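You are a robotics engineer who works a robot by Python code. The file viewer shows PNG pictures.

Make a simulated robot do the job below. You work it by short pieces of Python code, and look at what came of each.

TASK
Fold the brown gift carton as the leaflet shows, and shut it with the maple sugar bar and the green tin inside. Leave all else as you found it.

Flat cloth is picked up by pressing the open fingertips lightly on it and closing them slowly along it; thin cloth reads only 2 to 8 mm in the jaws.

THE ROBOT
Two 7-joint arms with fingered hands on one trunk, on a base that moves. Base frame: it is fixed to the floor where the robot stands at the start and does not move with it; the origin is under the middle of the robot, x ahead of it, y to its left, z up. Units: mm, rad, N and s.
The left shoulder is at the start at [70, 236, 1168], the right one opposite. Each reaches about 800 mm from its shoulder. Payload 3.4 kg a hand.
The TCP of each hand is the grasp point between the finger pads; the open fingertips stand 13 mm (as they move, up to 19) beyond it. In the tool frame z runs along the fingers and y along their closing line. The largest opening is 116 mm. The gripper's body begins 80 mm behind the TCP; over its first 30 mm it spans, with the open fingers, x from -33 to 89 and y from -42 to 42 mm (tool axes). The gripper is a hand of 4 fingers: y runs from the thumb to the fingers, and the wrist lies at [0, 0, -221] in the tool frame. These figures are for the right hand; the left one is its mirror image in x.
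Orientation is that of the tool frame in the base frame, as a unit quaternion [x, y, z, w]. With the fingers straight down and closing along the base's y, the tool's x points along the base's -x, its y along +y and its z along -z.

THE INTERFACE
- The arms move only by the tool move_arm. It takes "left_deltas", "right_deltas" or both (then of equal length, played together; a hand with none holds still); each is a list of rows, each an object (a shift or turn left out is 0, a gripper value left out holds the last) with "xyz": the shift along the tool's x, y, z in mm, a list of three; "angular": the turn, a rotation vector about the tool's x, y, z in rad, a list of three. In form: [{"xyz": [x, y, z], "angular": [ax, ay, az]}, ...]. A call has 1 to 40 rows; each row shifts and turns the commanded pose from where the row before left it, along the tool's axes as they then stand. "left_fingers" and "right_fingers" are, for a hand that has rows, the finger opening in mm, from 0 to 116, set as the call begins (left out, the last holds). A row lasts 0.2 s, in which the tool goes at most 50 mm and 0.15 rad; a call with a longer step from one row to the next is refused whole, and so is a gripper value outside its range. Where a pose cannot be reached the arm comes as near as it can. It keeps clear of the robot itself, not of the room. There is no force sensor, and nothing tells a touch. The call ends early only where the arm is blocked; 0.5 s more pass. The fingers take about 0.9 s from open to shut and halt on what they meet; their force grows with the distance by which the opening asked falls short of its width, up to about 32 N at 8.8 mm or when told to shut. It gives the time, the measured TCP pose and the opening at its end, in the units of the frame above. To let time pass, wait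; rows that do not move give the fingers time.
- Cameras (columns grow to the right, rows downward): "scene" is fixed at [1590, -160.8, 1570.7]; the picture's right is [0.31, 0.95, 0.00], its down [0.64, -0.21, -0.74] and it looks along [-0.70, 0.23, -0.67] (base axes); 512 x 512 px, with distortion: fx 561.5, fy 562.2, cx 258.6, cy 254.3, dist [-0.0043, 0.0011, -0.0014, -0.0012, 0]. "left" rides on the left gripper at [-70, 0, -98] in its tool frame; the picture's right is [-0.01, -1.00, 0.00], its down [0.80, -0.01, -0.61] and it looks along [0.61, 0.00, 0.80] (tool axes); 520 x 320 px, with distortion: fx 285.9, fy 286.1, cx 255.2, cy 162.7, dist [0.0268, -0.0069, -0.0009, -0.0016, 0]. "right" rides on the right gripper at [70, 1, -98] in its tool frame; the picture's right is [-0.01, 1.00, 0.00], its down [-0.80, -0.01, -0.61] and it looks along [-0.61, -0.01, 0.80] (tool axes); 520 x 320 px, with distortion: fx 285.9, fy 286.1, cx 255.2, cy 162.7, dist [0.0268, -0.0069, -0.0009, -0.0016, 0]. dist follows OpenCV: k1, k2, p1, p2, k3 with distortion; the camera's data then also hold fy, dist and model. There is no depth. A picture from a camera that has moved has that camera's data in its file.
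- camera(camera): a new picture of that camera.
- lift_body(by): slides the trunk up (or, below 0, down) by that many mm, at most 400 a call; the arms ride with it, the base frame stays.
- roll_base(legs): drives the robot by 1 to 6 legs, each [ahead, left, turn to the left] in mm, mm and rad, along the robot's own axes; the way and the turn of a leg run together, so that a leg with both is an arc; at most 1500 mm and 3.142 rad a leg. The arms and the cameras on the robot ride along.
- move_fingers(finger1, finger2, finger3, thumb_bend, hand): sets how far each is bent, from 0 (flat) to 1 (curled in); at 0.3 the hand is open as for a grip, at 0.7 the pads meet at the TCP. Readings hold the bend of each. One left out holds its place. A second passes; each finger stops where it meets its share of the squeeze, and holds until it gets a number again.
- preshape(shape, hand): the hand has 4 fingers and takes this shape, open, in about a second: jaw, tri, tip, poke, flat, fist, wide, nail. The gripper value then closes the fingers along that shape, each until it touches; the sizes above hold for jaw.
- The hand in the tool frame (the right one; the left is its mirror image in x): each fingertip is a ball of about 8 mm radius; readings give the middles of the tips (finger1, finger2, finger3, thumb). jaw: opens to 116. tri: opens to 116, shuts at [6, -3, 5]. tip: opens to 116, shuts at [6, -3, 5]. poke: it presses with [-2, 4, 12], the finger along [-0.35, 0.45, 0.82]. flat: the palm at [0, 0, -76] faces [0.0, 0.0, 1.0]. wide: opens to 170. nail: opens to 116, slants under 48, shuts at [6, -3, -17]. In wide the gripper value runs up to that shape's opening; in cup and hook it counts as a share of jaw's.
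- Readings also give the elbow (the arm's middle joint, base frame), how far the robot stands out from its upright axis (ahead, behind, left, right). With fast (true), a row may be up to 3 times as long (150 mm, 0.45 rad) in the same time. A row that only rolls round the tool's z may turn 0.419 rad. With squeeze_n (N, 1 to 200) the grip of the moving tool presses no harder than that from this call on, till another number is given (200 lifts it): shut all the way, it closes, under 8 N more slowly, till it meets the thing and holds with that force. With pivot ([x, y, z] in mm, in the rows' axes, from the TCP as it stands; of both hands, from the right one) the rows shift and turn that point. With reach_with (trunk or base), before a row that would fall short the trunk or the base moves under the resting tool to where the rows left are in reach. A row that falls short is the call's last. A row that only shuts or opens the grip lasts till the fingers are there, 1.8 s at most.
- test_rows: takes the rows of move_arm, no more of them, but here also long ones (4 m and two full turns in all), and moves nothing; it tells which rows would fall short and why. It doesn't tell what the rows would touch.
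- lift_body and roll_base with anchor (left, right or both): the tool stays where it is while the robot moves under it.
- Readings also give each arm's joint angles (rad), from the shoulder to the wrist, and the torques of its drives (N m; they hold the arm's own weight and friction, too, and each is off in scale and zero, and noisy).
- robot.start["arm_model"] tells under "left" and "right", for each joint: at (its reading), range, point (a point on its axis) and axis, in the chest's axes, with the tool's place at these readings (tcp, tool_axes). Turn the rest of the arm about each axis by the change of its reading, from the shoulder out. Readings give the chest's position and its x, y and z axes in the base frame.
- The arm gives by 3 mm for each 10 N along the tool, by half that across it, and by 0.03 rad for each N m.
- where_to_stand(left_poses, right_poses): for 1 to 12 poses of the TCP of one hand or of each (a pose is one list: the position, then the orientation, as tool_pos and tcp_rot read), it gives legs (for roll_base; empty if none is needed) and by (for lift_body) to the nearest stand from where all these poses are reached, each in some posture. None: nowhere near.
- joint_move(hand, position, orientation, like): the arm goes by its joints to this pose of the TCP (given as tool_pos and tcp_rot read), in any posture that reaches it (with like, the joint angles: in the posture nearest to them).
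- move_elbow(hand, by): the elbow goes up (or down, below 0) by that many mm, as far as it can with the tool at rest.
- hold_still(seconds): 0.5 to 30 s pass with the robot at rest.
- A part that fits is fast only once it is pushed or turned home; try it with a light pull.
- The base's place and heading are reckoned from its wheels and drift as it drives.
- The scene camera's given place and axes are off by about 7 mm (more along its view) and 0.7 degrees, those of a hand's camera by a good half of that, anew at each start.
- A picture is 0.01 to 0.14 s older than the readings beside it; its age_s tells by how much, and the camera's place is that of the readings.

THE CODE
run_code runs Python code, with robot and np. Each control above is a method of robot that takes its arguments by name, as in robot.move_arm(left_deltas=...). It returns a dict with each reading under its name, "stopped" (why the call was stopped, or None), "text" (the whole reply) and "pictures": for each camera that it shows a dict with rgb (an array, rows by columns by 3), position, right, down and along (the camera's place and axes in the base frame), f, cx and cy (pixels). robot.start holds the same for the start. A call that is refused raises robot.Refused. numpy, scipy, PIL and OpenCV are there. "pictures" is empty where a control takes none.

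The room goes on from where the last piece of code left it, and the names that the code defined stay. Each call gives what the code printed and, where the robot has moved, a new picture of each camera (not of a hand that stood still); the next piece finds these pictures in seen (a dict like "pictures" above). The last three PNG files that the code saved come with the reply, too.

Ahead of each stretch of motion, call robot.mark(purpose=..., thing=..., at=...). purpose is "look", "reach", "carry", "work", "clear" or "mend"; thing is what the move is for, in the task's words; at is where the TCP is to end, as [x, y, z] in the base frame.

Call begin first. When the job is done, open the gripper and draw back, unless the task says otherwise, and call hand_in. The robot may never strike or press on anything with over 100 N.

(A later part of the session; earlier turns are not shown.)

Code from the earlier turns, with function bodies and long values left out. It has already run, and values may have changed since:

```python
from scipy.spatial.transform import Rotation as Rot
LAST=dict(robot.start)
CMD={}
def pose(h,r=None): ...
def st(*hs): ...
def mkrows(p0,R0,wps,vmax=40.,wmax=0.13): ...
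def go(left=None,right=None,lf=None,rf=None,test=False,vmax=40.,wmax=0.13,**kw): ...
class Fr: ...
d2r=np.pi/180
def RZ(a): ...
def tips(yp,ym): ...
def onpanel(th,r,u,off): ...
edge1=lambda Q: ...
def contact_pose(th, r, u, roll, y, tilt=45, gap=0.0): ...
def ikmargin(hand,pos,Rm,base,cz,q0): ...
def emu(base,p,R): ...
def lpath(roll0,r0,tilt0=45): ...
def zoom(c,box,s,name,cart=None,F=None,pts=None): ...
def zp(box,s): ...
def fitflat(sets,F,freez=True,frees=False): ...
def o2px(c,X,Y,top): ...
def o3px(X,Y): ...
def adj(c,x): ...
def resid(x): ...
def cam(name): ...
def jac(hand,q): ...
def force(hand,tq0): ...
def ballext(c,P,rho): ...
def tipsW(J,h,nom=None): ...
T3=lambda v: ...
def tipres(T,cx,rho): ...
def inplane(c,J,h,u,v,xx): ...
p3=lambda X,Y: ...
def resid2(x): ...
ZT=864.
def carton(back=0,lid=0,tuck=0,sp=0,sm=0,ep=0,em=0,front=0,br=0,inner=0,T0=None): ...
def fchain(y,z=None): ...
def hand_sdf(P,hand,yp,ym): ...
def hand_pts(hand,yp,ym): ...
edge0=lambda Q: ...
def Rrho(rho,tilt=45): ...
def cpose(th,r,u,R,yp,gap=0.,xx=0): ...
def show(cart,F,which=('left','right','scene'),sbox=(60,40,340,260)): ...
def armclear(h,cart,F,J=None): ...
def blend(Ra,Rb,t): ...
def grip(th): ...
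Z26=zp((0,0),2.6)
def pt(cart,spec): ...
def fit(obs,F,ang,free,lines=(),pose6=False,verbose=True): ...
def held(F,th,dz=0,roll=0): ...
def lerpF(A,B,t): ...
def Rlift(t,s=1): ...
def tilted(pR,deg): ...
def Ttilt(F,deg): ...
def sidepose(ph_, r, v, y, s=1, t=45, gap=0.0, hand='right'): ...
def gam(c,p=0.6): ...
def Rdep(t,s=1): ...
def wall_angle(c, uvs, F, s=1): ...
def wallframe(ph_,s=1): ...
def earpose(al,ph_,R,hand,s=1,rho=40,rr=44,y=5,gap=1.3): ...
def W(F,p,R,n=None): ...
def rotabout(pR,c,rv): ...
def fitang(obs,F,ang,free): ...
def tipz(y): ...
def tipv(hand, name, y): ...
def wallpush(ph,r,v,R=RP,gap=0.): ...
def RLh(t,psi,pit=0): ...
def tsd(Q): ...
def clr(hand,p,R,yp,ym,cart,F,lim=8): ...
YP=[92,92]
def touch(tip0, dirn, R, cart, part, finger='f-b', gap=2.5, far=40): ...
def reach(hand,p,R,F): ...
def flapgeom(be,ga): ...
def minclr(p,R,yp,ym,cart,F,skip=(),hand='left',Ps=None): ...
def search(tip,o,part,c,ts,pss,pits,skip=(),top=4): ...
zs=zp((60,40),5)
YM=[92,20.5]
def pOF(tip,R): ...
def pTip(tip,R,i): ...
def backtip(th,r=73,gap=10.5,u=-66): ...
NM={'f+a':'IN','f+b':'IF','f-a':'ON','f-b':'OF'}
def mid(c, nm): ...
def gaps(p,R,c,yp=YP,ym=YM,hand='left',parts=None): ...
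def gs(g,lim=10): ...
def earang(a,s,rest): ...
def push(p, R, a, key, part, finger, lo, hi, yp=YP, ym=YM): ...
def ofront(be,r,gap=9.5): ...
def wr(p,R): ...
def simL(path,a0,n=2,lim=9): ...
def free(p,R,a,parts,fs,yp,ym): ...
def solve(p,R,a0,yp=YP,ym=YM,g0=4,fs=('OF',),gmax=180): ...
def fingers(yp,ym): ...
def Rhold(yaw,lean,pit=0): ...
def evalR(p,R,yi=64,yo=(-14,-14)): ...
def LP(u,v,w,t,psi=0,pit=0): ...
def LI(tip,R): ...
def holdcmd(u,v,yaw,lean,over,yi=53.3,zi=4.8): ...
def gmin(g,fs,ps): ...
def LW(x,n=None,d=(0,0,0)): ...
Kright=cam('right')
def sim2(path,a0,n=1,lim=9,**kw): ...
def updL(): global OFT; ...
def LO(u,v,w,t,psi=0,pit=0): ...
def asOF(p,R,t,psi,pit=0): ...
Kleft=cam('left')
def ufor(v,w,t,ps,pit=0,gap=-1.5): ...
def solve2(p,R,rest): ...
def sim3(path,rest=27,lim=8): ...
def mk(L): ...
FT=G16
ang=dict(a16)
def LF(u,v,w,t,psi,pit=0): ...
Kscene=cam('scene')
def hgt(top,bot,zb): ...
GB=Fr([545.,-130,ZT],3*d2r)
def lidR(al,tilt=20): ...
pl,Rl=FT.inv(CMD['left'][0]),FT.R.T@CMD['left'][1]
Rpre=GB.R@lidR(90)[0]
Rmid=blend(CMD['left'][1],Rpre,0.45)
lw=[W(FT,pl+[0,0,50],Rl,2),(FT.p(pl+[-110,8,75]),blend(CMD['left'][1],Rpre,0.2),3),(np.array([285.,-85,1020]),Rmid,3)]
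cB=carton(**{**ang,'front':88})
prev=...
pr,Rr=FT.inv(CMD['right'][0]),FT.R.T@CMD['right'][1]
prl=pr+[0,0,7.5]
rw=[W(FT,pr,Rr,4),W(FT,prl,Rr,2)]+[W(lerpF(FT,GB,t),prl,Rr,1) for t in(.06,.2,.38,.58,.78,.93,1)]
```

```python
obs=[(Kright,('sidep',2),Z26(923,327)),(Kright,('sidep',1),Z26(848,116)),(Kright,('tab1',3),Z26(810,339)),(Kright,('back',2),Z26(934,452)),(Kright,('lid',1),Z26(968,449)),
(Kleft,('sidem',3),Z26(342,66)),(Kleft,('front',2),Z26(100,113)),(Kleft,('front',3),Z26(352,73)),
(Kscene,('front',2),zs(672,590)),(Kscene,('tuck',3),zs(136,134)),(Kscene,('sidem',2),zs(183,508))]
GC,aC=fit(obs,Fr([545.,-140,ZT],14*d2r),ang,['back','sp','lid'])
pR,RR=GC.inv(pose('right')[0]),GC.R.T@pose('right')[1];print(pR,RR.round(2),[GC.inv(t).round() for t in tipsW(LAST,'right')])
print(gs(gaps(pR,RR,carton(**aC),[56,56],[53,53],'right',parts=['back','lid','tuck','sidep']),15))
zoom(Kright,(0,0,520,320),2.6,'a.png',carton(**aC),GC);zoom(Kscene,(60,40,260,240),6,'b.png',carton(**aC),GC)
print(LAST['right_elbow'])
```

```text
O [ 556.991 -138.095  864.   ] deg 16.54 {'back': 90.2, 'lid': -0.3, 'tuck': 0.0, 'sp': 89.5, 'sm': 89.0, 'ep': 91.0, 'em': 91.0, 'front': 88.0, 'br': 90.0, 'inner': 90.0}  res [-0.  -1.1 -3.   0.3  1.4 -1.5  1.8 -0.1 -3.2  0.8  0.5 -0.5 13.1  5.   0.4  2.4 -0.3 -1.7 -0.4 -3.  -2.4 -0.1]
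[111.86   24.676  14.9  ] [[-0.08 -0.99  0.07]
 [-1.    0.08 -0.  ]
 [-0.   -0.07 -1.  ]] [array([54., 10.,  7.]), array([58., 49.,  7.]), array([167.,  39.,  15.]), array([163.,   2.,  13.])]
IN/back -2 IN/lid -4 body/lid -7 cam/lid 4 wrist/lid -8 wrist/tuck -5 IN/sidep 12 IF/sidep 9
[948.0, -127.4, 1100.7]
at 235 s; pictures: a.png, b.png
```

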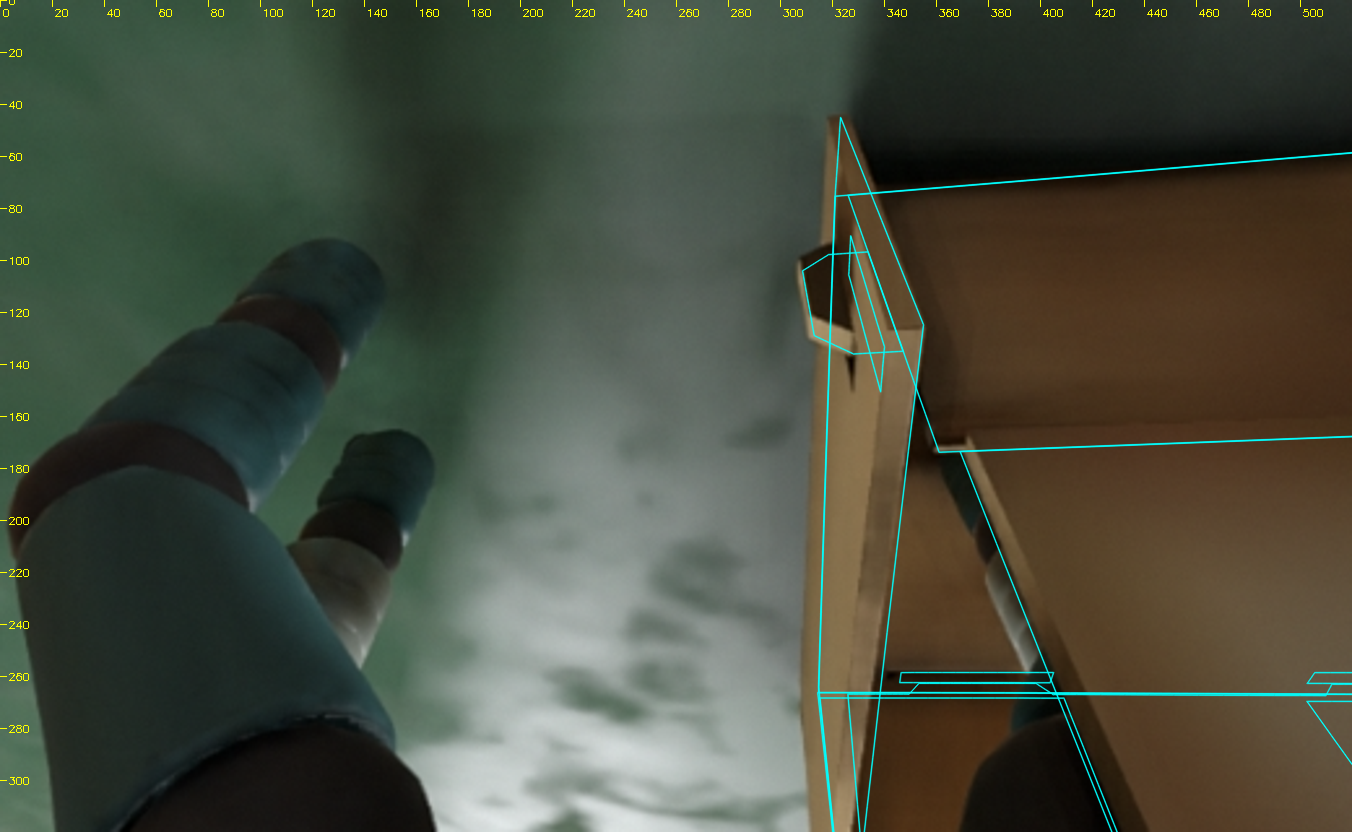

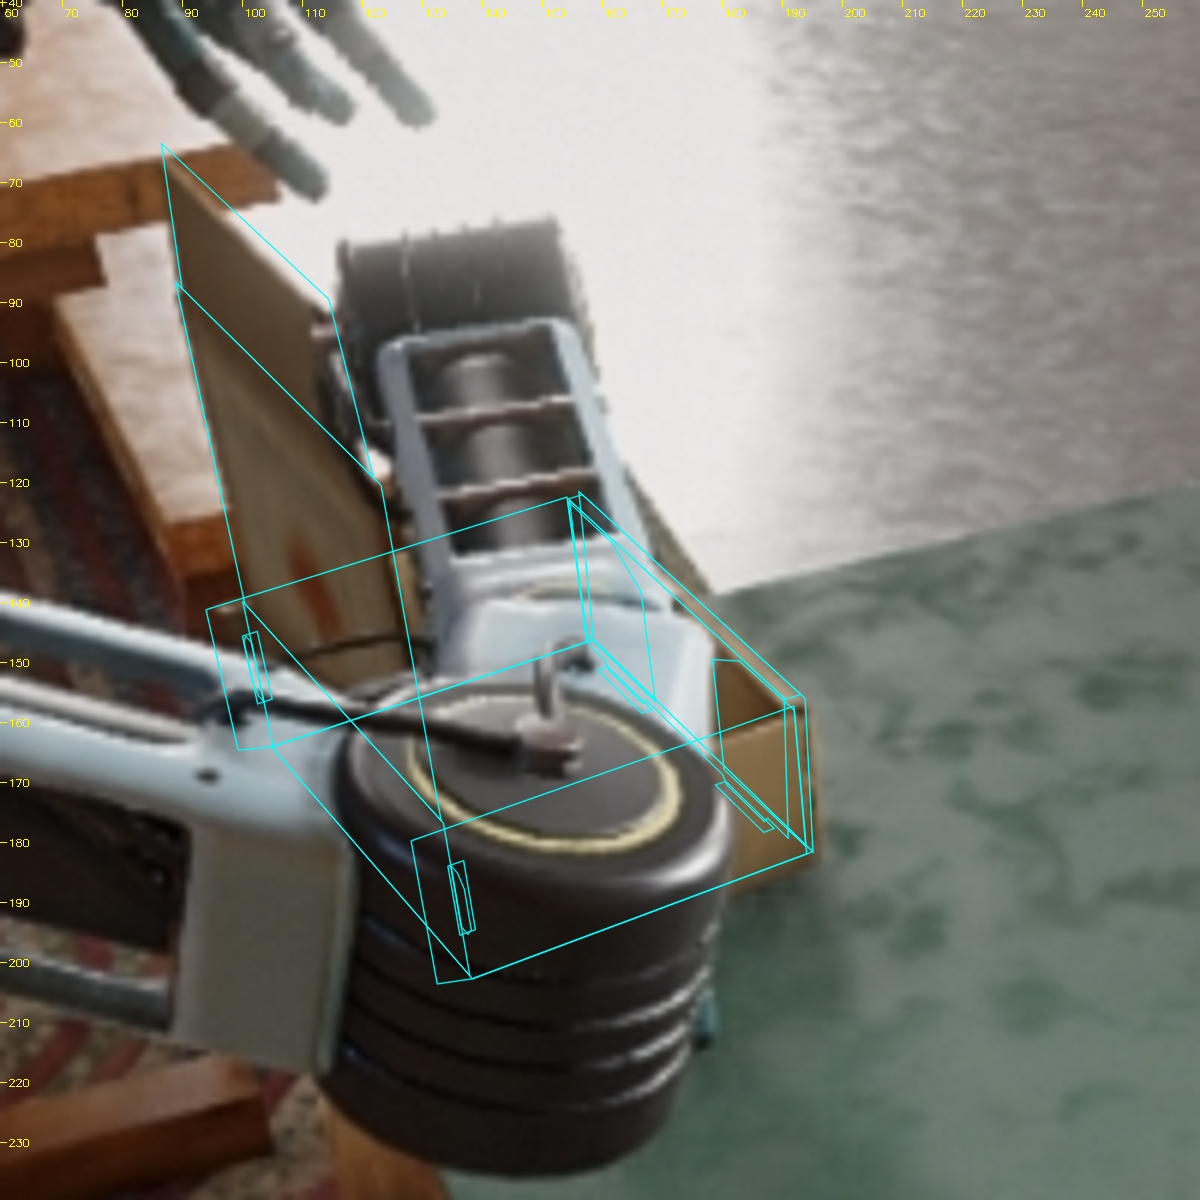

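```python
FT=GC;ang=dict(aC)
HNG=np.array([0,-1.25,63.])
def lidpose(al,tilt=0,u=-74.5,r=88,dn=0,back=0):
    R,s,n=lidR(al,tilt);tip=HNG+r*s+dn*n+[u,0,0];return tip-(5+back)*R[:,2],R
lw=[W(FT,*lidpose(90,back=75,dn=2)),W(FT,*lidpose(90,back=30,dn=2),1)]
r=go(left=lw,test=True,wmax=.145)
if 'every row' in r['text']:
    robot.mark(purpose='reach',thing='lid of the gift carton',at=[float(x) for x in FT.p(lidpose(90)[0])])
    go(left=lw,lf=36,wmax=.145);st();print(LAST['left_fingertips'])
    show(carton(**ang),FT,('left',))
```

```text
10 rows: every row is in reach
left fingertips at the last pose, as now bent (base frame): [[469.0, -202.0, 995.0], [469.0, -266.0, 1033.0], [460.0, -145.0, 1033.0], [417.0, -89.0, 995.0]]
left pos [ 453.2 -174.6 1013.4] err [ 0.255 -2.222 -1.6  ] rot err [ 0.004 -0.007 -0.008] w 35.6 
   q [1.145, 1.374, -1.677, 2.154, 0.056, 0.773, -0.571] tq [6.65, 2.86, 4.92, 3.07, 0.48, 0.37, 0.14]
right pos [659.3 -81.1 878. ] err [-0.883  0.669  4.573] rot err [0.    0.022 0.002] w 89.8 
   q [1.22, 0.764, -1.433, 2.065, -1.862, 1.656, 2.899] tq [7.33, 2.15, 1.48, 0.59, -0.13, 0.83, -0.08]
base [625.6, -491.0, 1.826] chest [623.1, -491.8, 1171.5] t 237.4
[[-18.8, 25.1, 3.4], [19.1, 26.0, 4.6], [18.6, -25.9, 5.5], [-18.5, -26.1, 4.5]]
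at 237 s; pictures: scene, left, zleft.png
```

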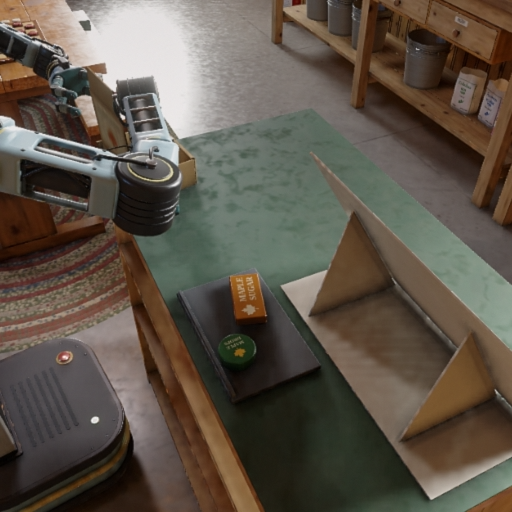

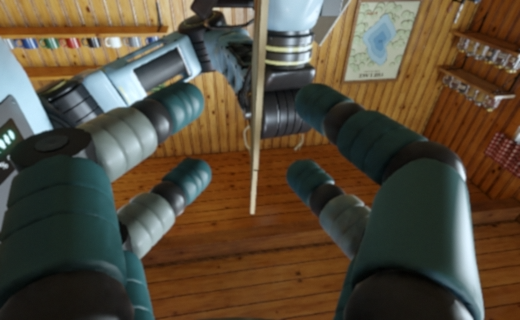

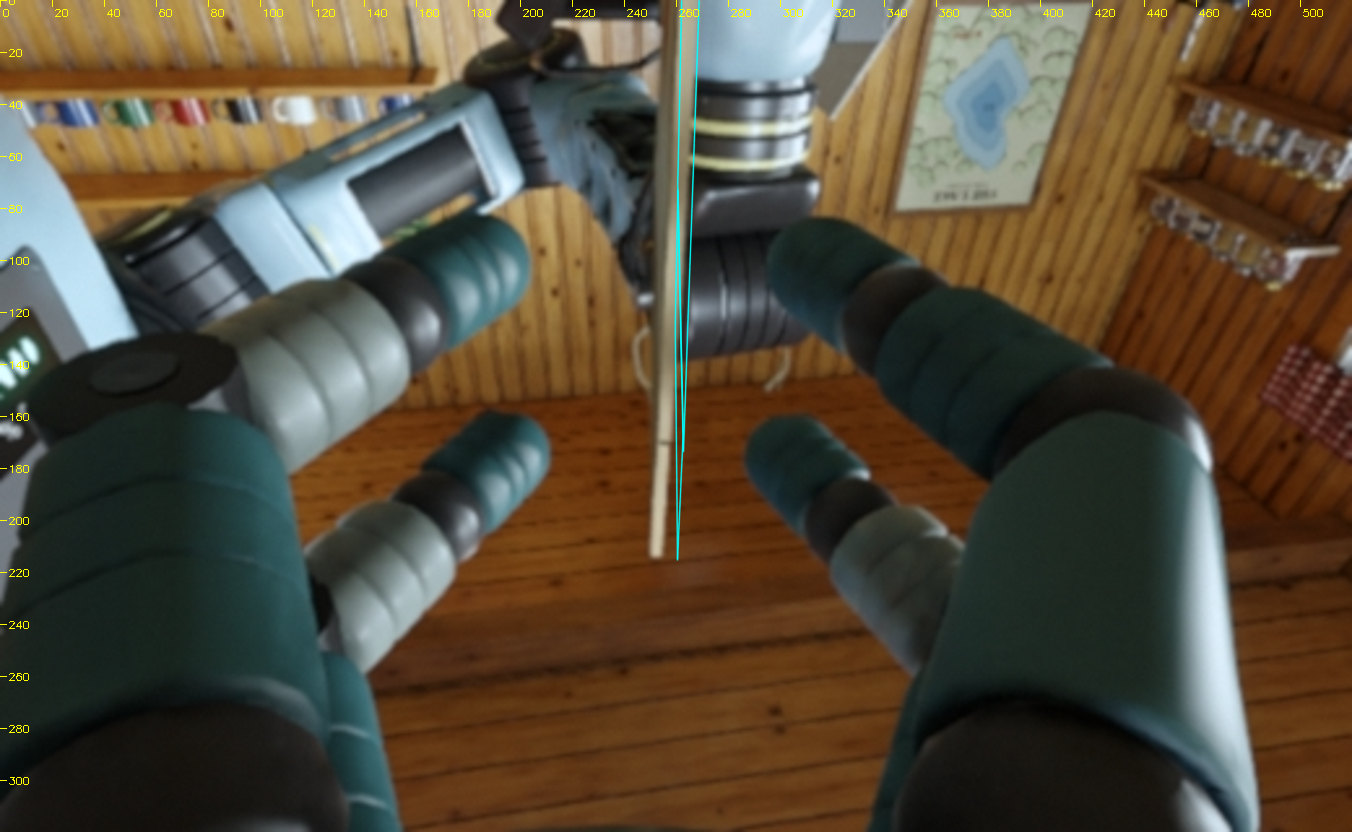

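```python
import inspect
print(ang, HNG, FT.O, np.degrees(FT.a))
st()
```

```text
{'back': np.float64(90.21698106787073), 'lid': np.float64(-0.25196600898323535), 'tuck': 0, 'sp': np.float64(89.5204432342948), 'sm': 89, 'ep': 91, 'em': np.float64(91.00041849060823), 'front': 88, 'br': 90, 'inner': 90} [ 0.   -1.25 63.  ] [ 556.991 -138.095  864.   ] 16.53708207541411
left pos [ 453.2 -174.6 1013.4] err [ 0.255 -2.222 -1.6  ] rot err [ 0.004 -0.007 -0.008] w 35.6 
   q [1.145, 1.374, -1.677, 2.154, 0.056, 0.773, -0.571] tq [6.65, 2.86, 4.92, 3.07, 0.48, 0.37, 0.14]
right pos [659.3 -81.1 878. ] err [-0.883  0.669  4.573] rot err [0.    0.022 0.002] w 89.8 
   q [1.22, 0.764, -1.433, 2.065, -1.862, 1.656, 2.899] tq [7.33, 2.15, 1.48, 0.59, -0.13, 0.83, -0.08]
base [625.6, -491.0, 1.826] chest [623.1, -491.8, 1171.5] t 237.4
at 237 s; pictures: none, as the robot has not moved
```

```python
show(carton(**ang),FT,sbox=(60,40,400,330))
print(FT.inv(pose('left')[0]),FT.inv(pose('right')[0]))
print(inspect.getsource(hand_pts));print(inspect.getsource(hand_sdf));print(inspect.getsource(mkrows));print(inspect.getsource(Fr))
```

```text
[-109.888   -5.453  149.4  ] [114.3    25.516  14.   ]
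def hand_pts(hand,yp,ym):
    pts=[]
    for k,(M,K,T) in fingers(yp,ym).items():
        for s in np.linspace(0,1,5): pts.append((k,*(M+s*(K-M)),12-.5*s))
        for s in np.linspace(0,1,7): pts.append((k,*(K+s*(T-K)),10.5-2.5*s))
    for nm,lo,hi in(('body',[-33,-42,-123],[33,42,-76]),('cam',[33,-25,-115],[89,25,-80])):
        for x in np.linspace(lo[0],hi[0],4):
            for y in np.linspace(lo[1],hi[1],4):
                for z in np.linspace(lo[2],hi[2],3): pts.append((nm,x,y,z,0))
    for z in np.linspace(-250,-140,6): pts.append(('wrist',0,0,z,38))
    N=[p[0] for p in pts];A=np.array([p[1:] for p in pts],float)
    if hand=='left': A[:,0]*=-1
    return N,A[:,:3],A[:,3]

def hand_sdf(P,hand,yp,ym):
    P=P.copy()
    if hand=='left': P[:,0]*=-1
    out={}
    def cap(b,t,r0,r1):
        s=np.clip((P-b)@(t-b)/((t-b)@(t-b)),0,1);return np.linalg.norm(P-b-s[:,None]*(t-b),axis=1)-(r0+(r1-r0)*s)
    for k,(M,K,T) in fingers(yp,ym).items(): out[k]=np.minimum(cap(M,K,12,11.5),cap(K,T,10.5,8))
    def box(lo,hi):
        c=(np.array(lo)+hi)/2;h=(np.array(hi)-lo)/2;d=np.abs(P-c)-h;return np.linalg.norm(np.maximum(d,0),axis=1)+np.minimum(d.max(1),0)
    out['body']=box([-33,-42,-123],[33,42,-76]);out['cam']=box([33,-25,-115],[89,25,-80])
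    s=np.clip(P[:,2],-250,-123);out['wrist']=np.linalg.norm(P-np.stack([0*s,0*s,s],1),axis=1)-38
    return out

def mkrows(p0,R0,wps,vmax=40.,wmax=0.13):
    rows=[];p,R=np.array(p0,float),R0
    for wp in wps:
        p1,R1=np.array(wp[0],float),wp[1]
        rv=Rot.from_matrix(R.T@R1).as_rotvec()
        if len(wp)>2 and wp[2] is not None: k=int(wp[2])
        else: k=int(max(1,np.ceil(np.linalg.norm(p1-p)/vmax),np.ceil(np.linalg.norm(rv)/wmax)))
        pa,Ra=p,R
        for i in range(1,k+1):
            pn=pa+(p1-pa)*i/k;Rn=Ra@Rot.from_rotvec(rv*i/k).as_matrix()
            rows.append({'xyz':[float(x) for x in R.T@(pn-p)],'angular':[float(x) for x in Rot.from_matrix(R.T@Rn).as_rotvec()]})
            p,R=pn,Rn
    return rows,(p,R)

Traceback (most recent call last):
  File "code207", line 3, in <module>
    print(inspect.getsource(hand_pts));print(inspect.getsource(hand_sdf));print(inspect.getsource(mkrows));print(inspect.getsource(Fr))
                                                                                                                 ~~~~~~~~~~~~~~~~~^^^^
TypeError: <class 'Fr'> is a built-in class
at 237 s; pictures: zleft.png, zright.png, zscene.png
```

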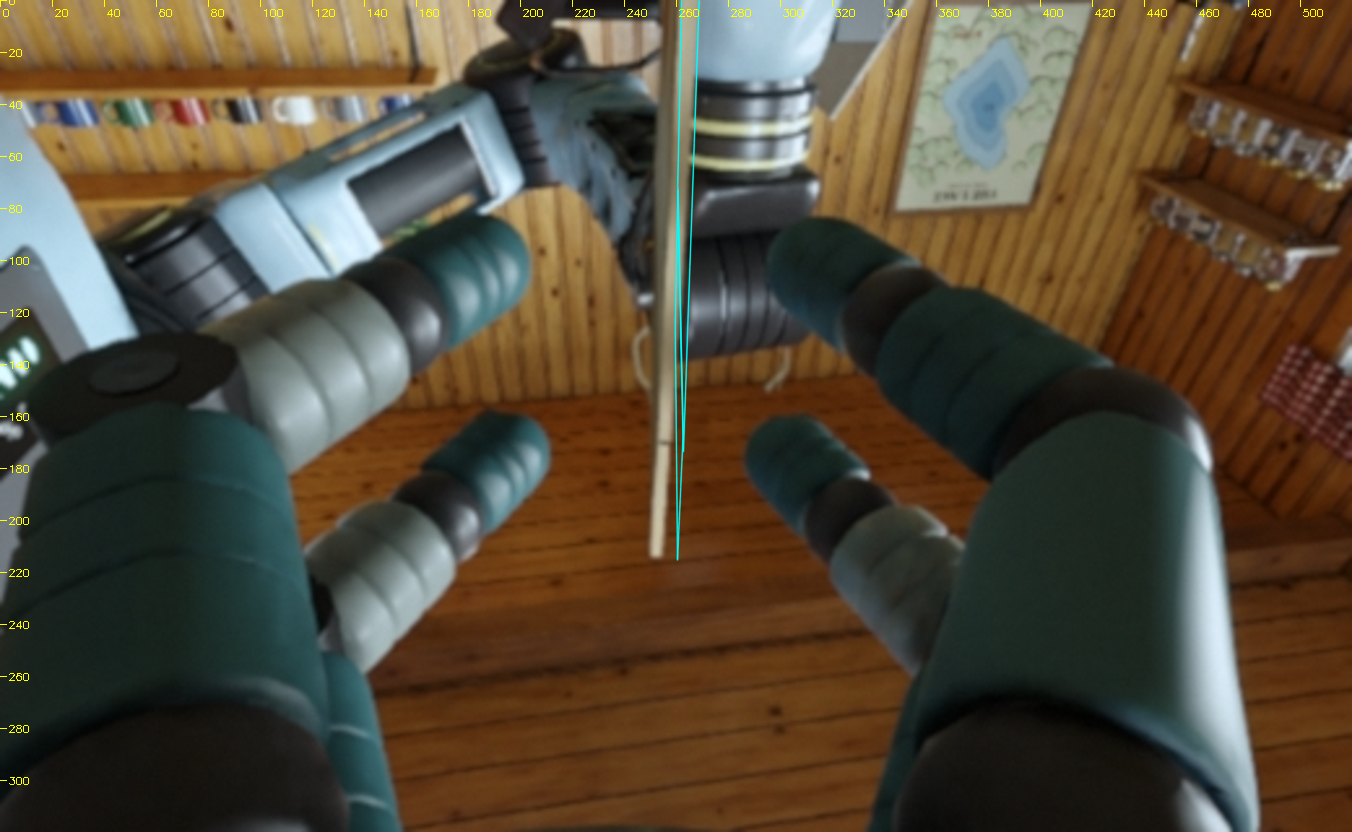

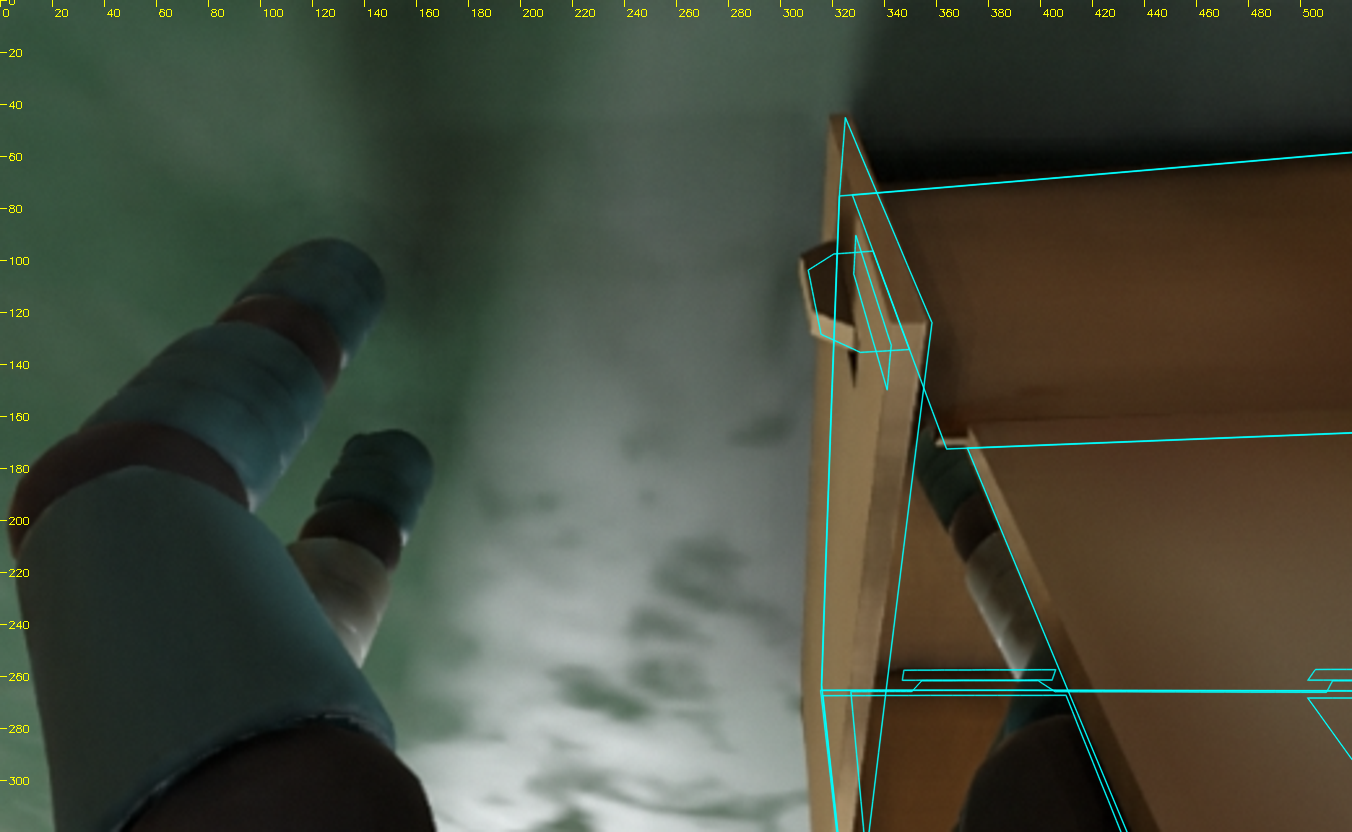

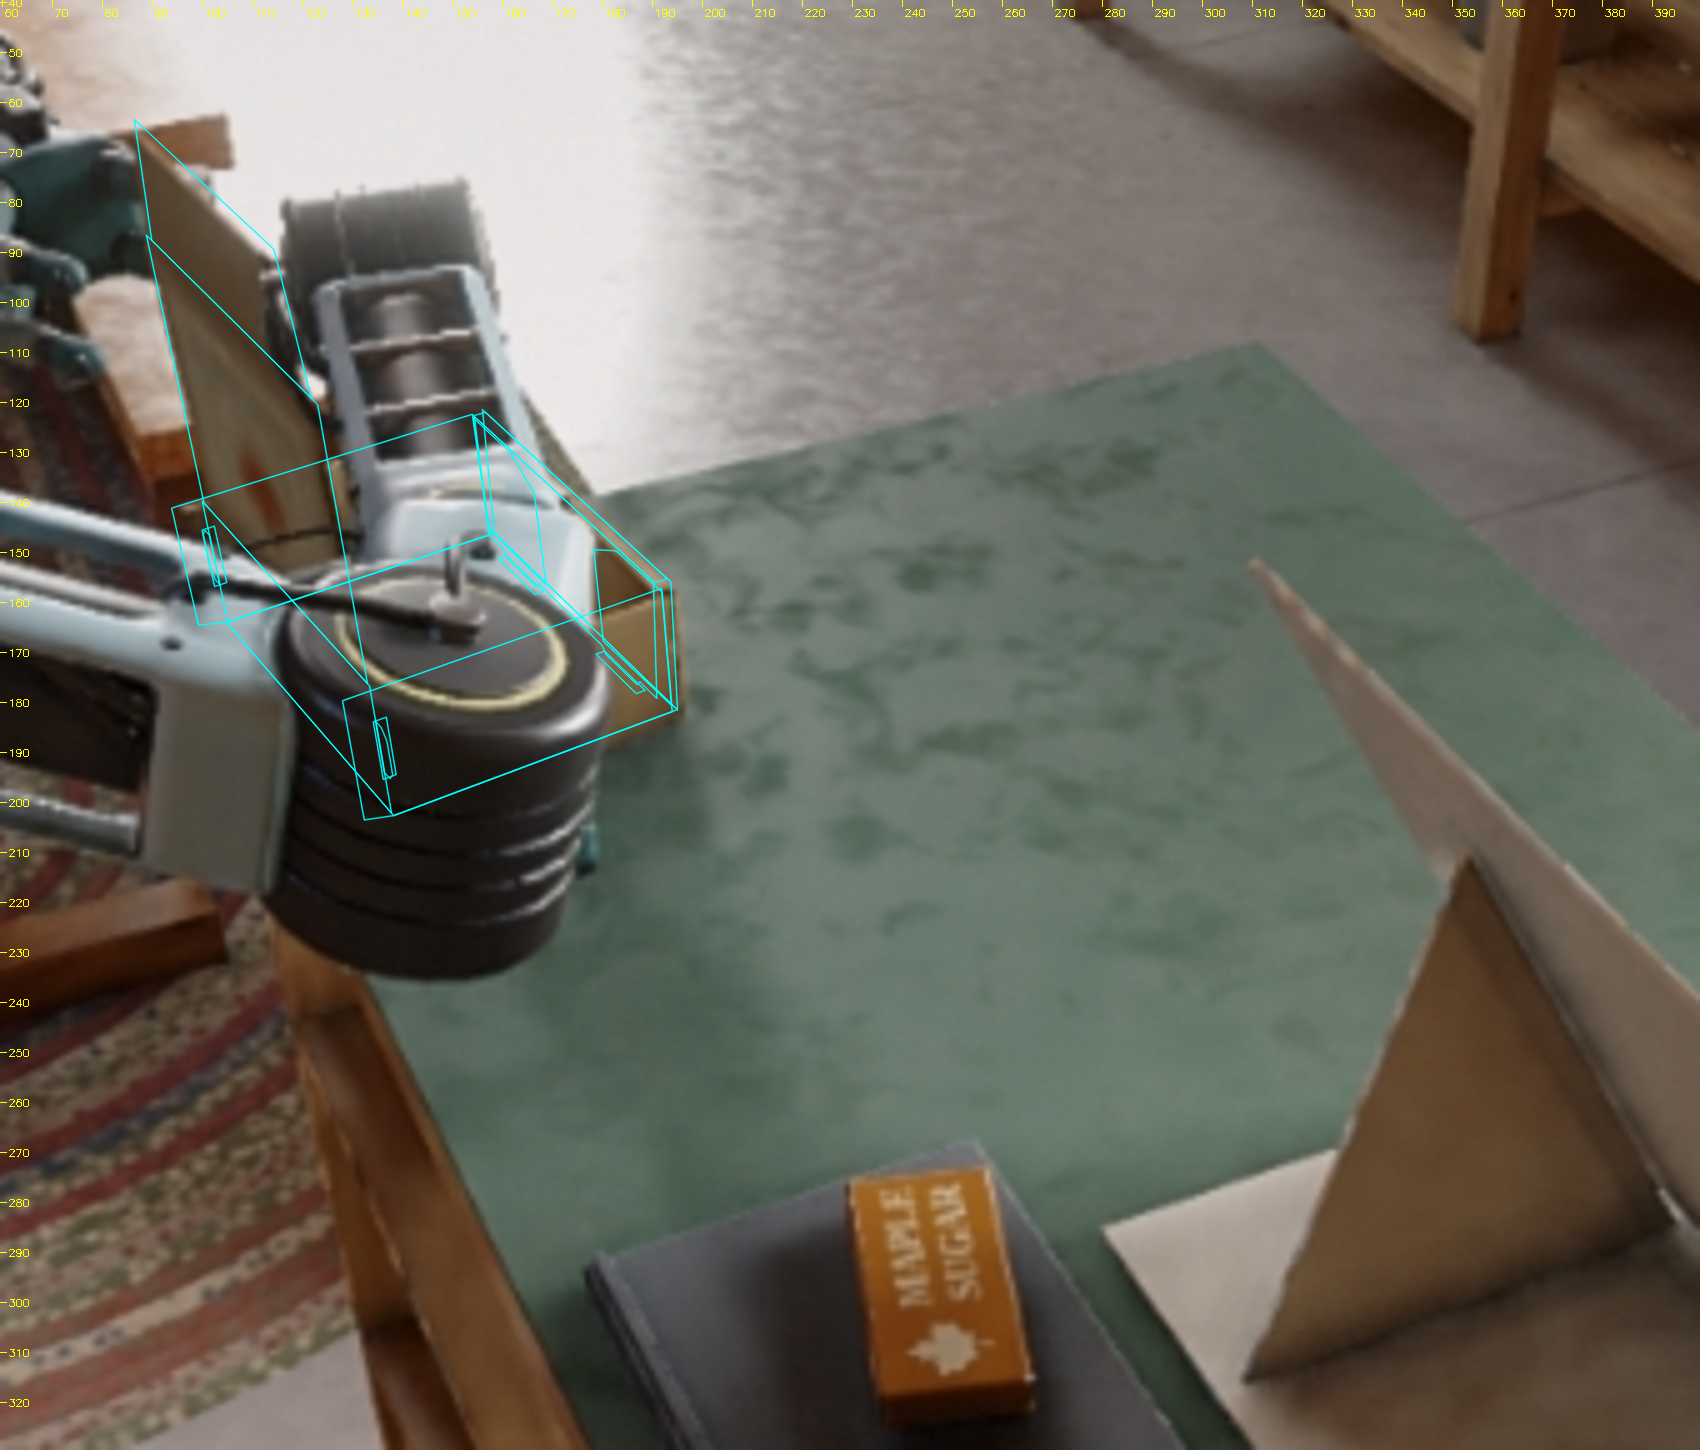

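```python
print(YP,YM)
for u in(-74.5,-71,-68):
    for al in(90,40,30,25,20,15):
        a=dict(ang);a['lid']=90-al;a['tuck']=105 if al<90 else 0
        p,R=lidpose(al,u=u)
        print(u,al,gs(gaps(p,R,carton(**a),9.3,-9.3,'left',parts=['sidem','back','tuck','front','bridge']),14))
```

```text
[np.float64(45.7), np.float64(87.9)] [np.float64(91.7), np.float64(26.0)]
-74.5 90 IF/tuck 11 OF/tuck 14
-74.5 40 IF/tuck 13
-74.5 30 IF/tuck 13
-74.5 25 ON/sidem 13 IF/tuck 13
-74.5 20 ON/sidem 10 IF/tuck 13
-74.5 15 ON/sidem 7 OF/sidem 12 IF/tuck 13
-71 90 IF/tuck 11 OF/tuck 12
-71 40 IF/tuck 13 OF/tuck 13
-71 30 ON/sidem 13 IF/tuck 13 OF/tuck 13
-71 25 ON/sidem 10 IF/tuck 13 OF/tuck 14
-71 20 ON/sidem 7 OF/sidem 14 IF/tuck 13 OF/tuck 14
-71 15 ON/sidem 4 OF/sidem 9 IF/tuck 13 OF/tuck 14
-68 90 IF/tuck 11 OF/tuck 10
-68 40 IF/tuck 13 OF/tuck 12
-68 30 ON/sidem 11 IF/tuck 13 OF/tuck 12
-68 25 ON/sidem 7 IF/tuck 13 OF/tuck 12
-68 20 ON/sidem 4 OF/sidem 11 IF/tuck 13 OF/tuck 12
-68 15 ON/sidem 1 OF/sidem 6 IF/tuck 13 OF/tuck 12
at 237 s; pictures: none, as the robot has not moved
```

```python
UL=-72.
p,R=lidpose(90,u=UL,dn=1)
robot.mark(purpose='reach',thing='gift carton lid',at=[float(x) for x in FT.p(p)])
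go(left=[W(FT,p,R,2)],lf=20)
print(FT.inv(pose('left')[0]))
r=go(left=[W(FT,p,R,1)],lf=0)
st('left');print(FT.inv(pose('left')[0]),LAST['left_fingertips'])
show(carton(**ang),FT,sbox=(40,40,280,250))
```

```text
[-77.257  -4.815 149.4  ]
left pos [ 486.1 -164.3 1013.7] err [ 2.284 -2.132 -1.3  ] rot err [ 0.005 -0.002 -0.006] w 1.7 
   q [1.131, 1.283, -1.658, 2.171, 0.068, 0.661, -0.581] tq [6.0, 2.15, 5.05, 3.03, 0.54, 0.72, 0.18]
base [625.6, -491.0, 1.826] chest [624.5, -491.6, 1171.8] t 240.1
[-75.417  -4.943 149.7  ] [[-20.2, 5.4, 3.6], [18.8, 7.1, 4.1], [18.5, -5.4, 3.4], [-18.9, -6.8, 2.3]]
at 240 s; pictures: scene, left, zleft.png, zright.png, zscene.png
```

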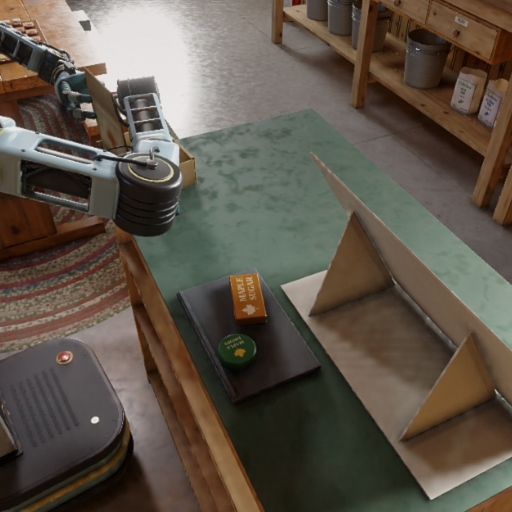

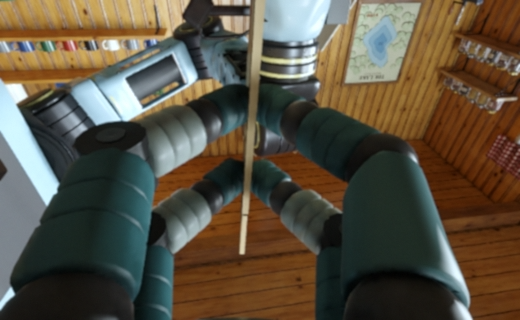

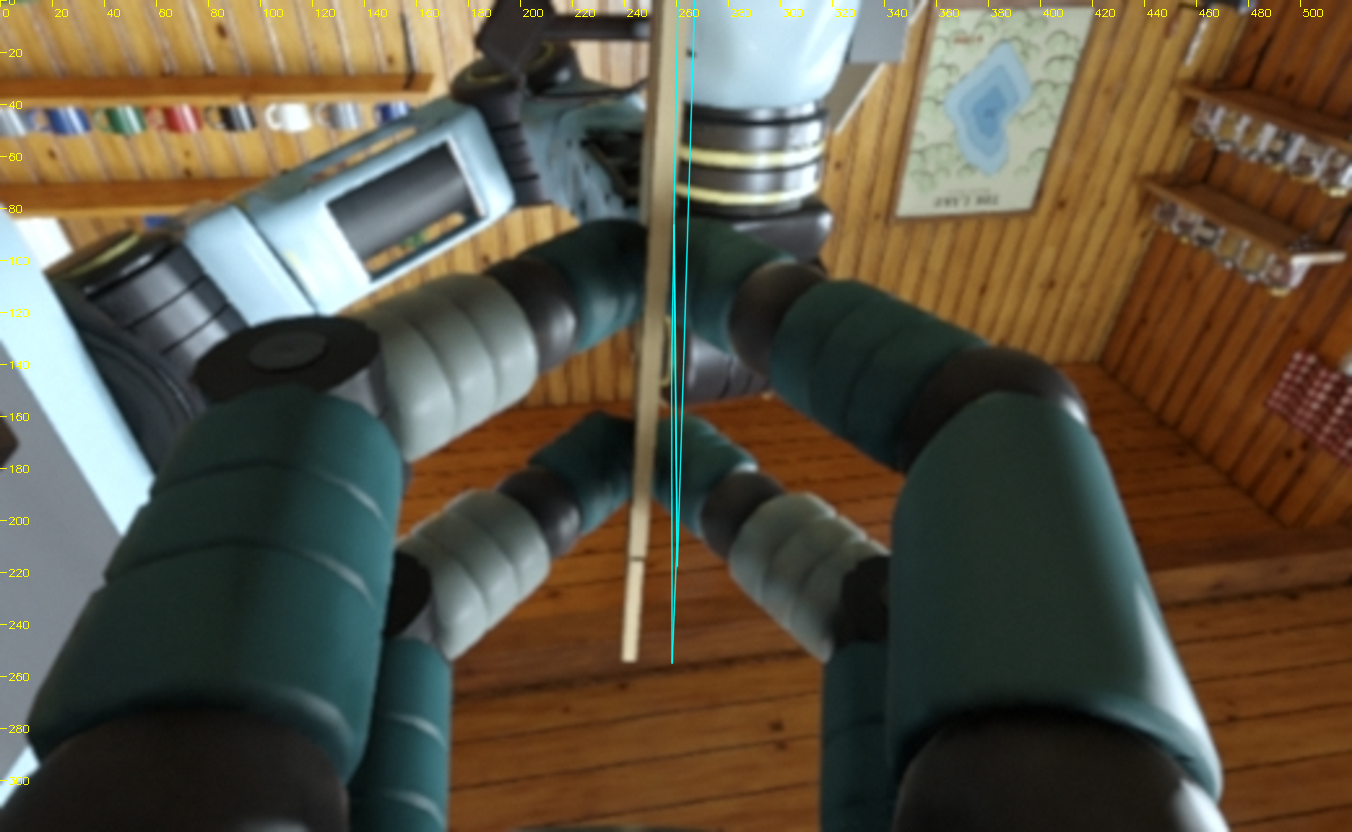

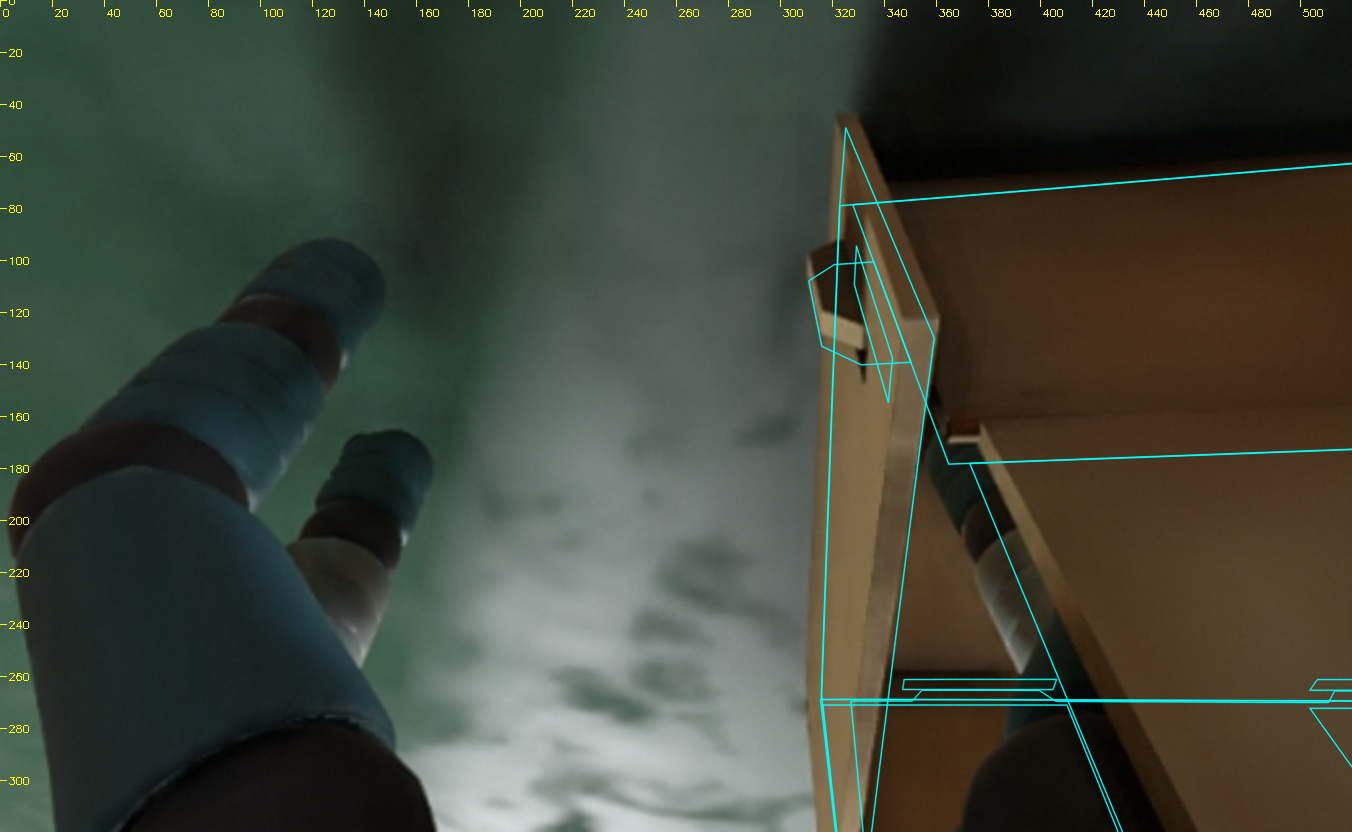

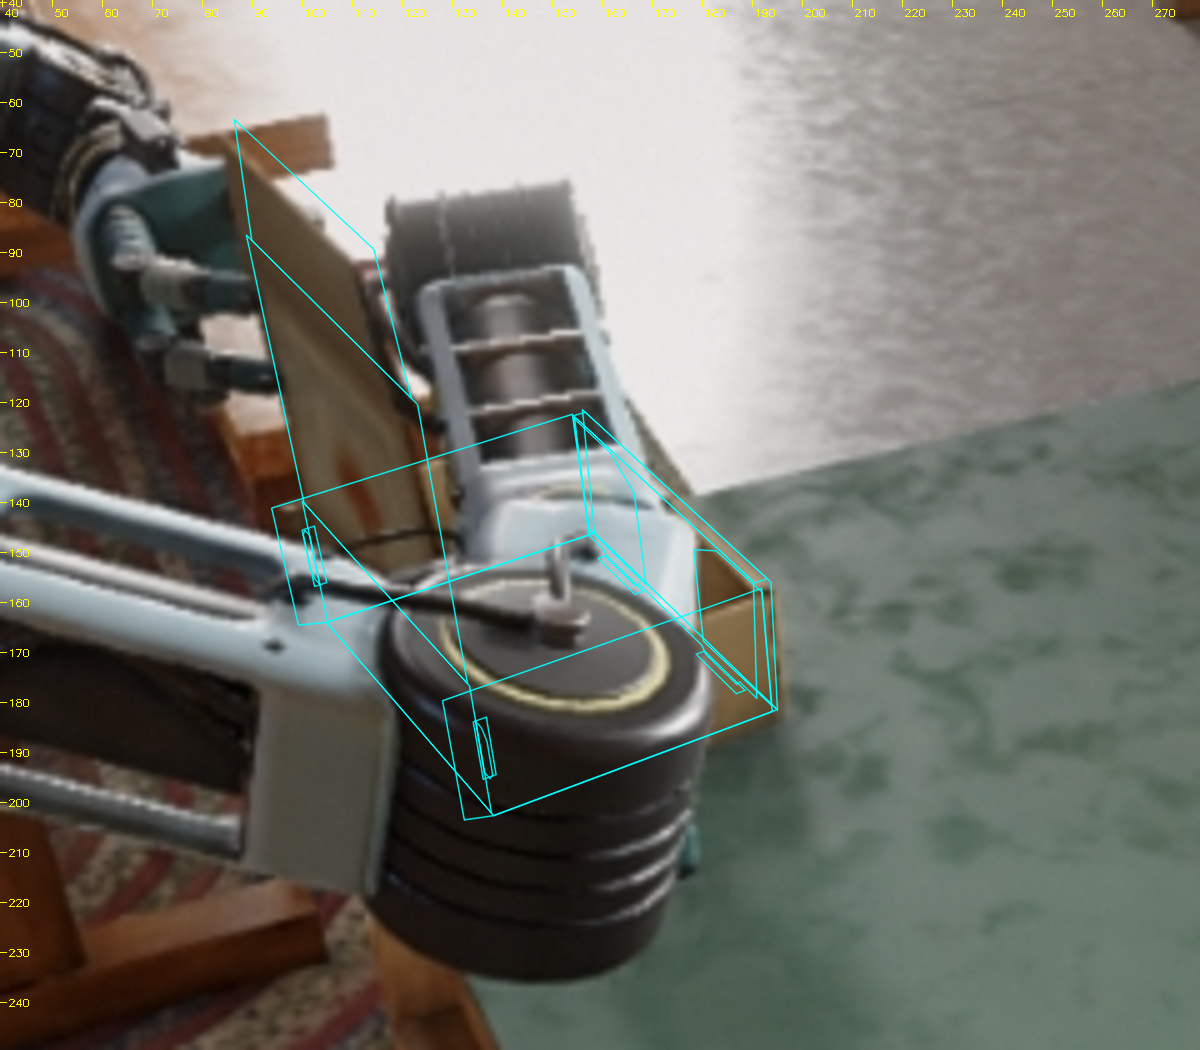

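```python
pR,RR=CMD['right'];pc=FT.inv(pR);Rc=FT.R.T@RR
print(pc,np.round(Rc,3),LAST['right_fingertips'],LAST['right_elbow'])
c=carton(**ang)
def pathcheck(wps,c,yp,ym,hand='right',lim=10,n=4,parts=None):
    for (pa,Ra),(pb,Rb) in zip(wps[:-1],wps[1:]):
        rv=Rot.from_matrix(Ra.T@Rb).as_rotvec()
        for s in np.linspace(0,1,n+1)[1:]:
            p=np.array(pa)*(1-s)+np.array(pb)*s;R=Ra@Rot.from_rotvec(rv*s).as_matrix()
            print(np.round(p),gs(gaps(p,R,c,yp,ym,hand,parts),lim))
wps=[(pc,Rc),(pc+[2,6,12],Rc),(pc+[6,20,40],Rc),(pc+[14,30,85],RZ(8)@Rc),(pc+[60,36,120],Rhold(25,0))]
pathcheck(wps,c,53.5,-53.5)
```

```text
[114.956  24.623   9.427] [[-0.086 -0.993  0.087]
 [-0.996  0.086 -0.007]
 [-0.    -0.087 -0.996]] [[19.4, 54.1, 5.1], [-19.3, 54.2, 4.0], [-19.1, -53.3, 3.9], [18.2, -52.6, 5.2]] [949.2, -125.1, 1100.8]
[115.  26.  12.] IN/floor -6 IF/floor -5 IN/back -0 ON/back 0 IN/lid -2 ON/lid 8 body/lid -5 cam/lid 2 wrist/lid -6 wrist/tuck -3 IN/sidep 8 IF/sidep 5 ON/sidep -8 OF/sidep -8 IN/table -5 IF/table -5
[116.  28.  15.] IN/floor -3 IF/floor -3 IN/back 2 ON/back 2 IN/lid -0 ON/lid 7 body/lid -3 cam/lid 1 wrist/lid -4 wrist/tuck -1 IN/sidep 9 IF/sidep 6 ON/sidep -8 OF/sidep -8 IN/table -2 IF/table -2
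[116.  29.  18.] IN/floor -0 IF/floor -0 IN/back 3 ON/back 4 IN/lid 1 ON/lid 7 body/lid -2 cam/lid -1 wrist/lid -3 wrist/tuck 1 IF/sidep 8 ON/sidep -9 OF/sidep -8 IN/table 1 IF/table 1
[117.  31.  21.] IN/floor 3 IF/floor 3 IN/back 5 ON/back 5 IN/lid 3 ON/lid 8 body/lid -0 cam/lid -2 wrist/lid -1 wrist/tuck 2 IF/sidep 9 ON/sidep -8 OF/sidep -8 IN/table 4 IF/table 4
[118.  34.  28.] IN/floor 10 IF/floor 10 IN/back 10 ON/back 9 IN/lid 6 ON/lid 9 body/lid 3 cam/lid -3 wrist/lid 3 wrist/tuck 6 ON/sidep -8 OF/sidep -8
[119.  38.  35.] IN/lid 10 body/lid 7 cam/lid -2 wrist/lid 7 wrist/tuck 10 ON/sidep -7 OF/sidep -9
[120.  41.  42.] cam/lid -2 IF/sidep 9 ON/sidep -2 OF/sidep -4
[121.  45.  49.] cam/lid -1 IF/sidep 9 ON/sidep 3 OF/sidep 0
[123.  47.  61.] cam/lid 2 IN/sidep 9 IF/sidep 7 ON/sidep 9 OF/sidep 8
[125.  50.  72.] cam/lid 6 IN/sidep 7 IF/sidep 6
[127.  52.  83.] IN/sidep 7 IF/sidep 8
[129.  55.  94.] 
[140.  56. 103.] 
[152.  58. 112.] 
[163.  59. 121.] 
[175.  61. 129.]
at 240 s; pictures: none, as the robot has not moved
```

```python
print(NM)
wps=[(pc,Rc),(pc+[4,5,10],Rc),(pc+[12,18,40],Rc),(pc+[22,30,85],RZ(8)@Rc),(pc+[60,36,120],Rhold(25,0))]
pathcheck(wps,c,53.5,53.5)
for al in(90,40,30,25,20,15):
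    a=dict(ang);a['lid']=90-al;a['tuck']=105 if al<90 else 0
    p,R=lidpose(al,u=UL)
    print(al,gs(gaps(p,R,carton(**a),8.5,8.5,'left',parts=['sidem','back','tuck','front','bridge']),14))
```

```text
{'f+a': 'IN', 'f+b': 'IF', 'f-a': 'ON', 'f-b': 'OF'}
[116.  26.  12.] IN/floor -7 IF/floor -6 IN/back -0 IN/lid -2 body/lid -5 cam/lid 2 wrist/lid -6 wrist/tuck -2 IN/sidep 7 IF/sidep 5 IN/table -5 IF/table -5 ON/table 4 OF/table 4
[117.  27.  14.] IN/floor -4 IF/floor -4 IN/back 1 IN/lid -1 body/lid -4 cam/lid 1 wrist/lid -4 wrist/tuck -1 IN/sidep 8 IF/sidep 5 IN/table -3 IF/table -3 ON/table 6 OF/table 6
[118.  28.  17.] IN/floor -1 IF/floor -2 IN/back 3 IN/lid 0 body/lid -3 cam/lid -0 wrist/lid -2 wrist/tuck 1 IN/sidep 8 IF/sidep 6 IN/table -0 IF/table -0 ON/table 9 OF/table 9
[119.  30.  19.] IN/floor 1 IF/floor 1 IN/back 4 IN/lid 2 body/lid -1 cam/lid -1 wrist/lid -1 wrist/tuck 3 IN/sidep 9 IF/sidep 6 IN/table 2 IF/table 2
[121.  33.  27.] IN/floor 8 IF/floor 8 IN/back 8 IN/lid 5 body/lid 2 cam/lid -0 wrist/lid 3 wrist/tuck 7 IF/sidep 8 IN/table 10 IF/table 10
[123.  36.  34.] IN/lid 9 body/lid 6 cam/lid 1 wrist/lid 8 IN/sidep 10 IF/sidep 6
[125.  39.  42.] body/lid 9 cam/lid 3 IN/sidep 8 IF/sidep 4
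[127.  43.  49.] cam/lid 5 IN/sidep 6 IF/sidep 2
[129.  46.  61.] cam/lid 9 IN/sidep 3 IF/sidep 1
[132.  49.  72.] IN/sidep -0 IF/sidep -1
[134.  52.  83.] IN/sidep 3 IF/sidep 3
[137.  55.  94.] 
[146.  56. 103.] 
[156.  58. 112.] 
[165.  59. 121.] 
[175.  61. 129.] 
90 IF/tuck 10 OF/tuck 9
40 IF/tuck 12 OF/tuck 6
30 ON/sidem 6 IF/tuck 12 OF/tuck 6
25 ON/sidem 1 IF/tuck 12 OF/tuck 6
20 ON/sidem -4 OF/sidem 7 IF/tuck 12 OF/tuck 6
15 ON/sidem -9 OF/sidem -1 IF/tuck 12 OF/tuck 6
at 240 s; pictures: none, as the robot has not moved
```

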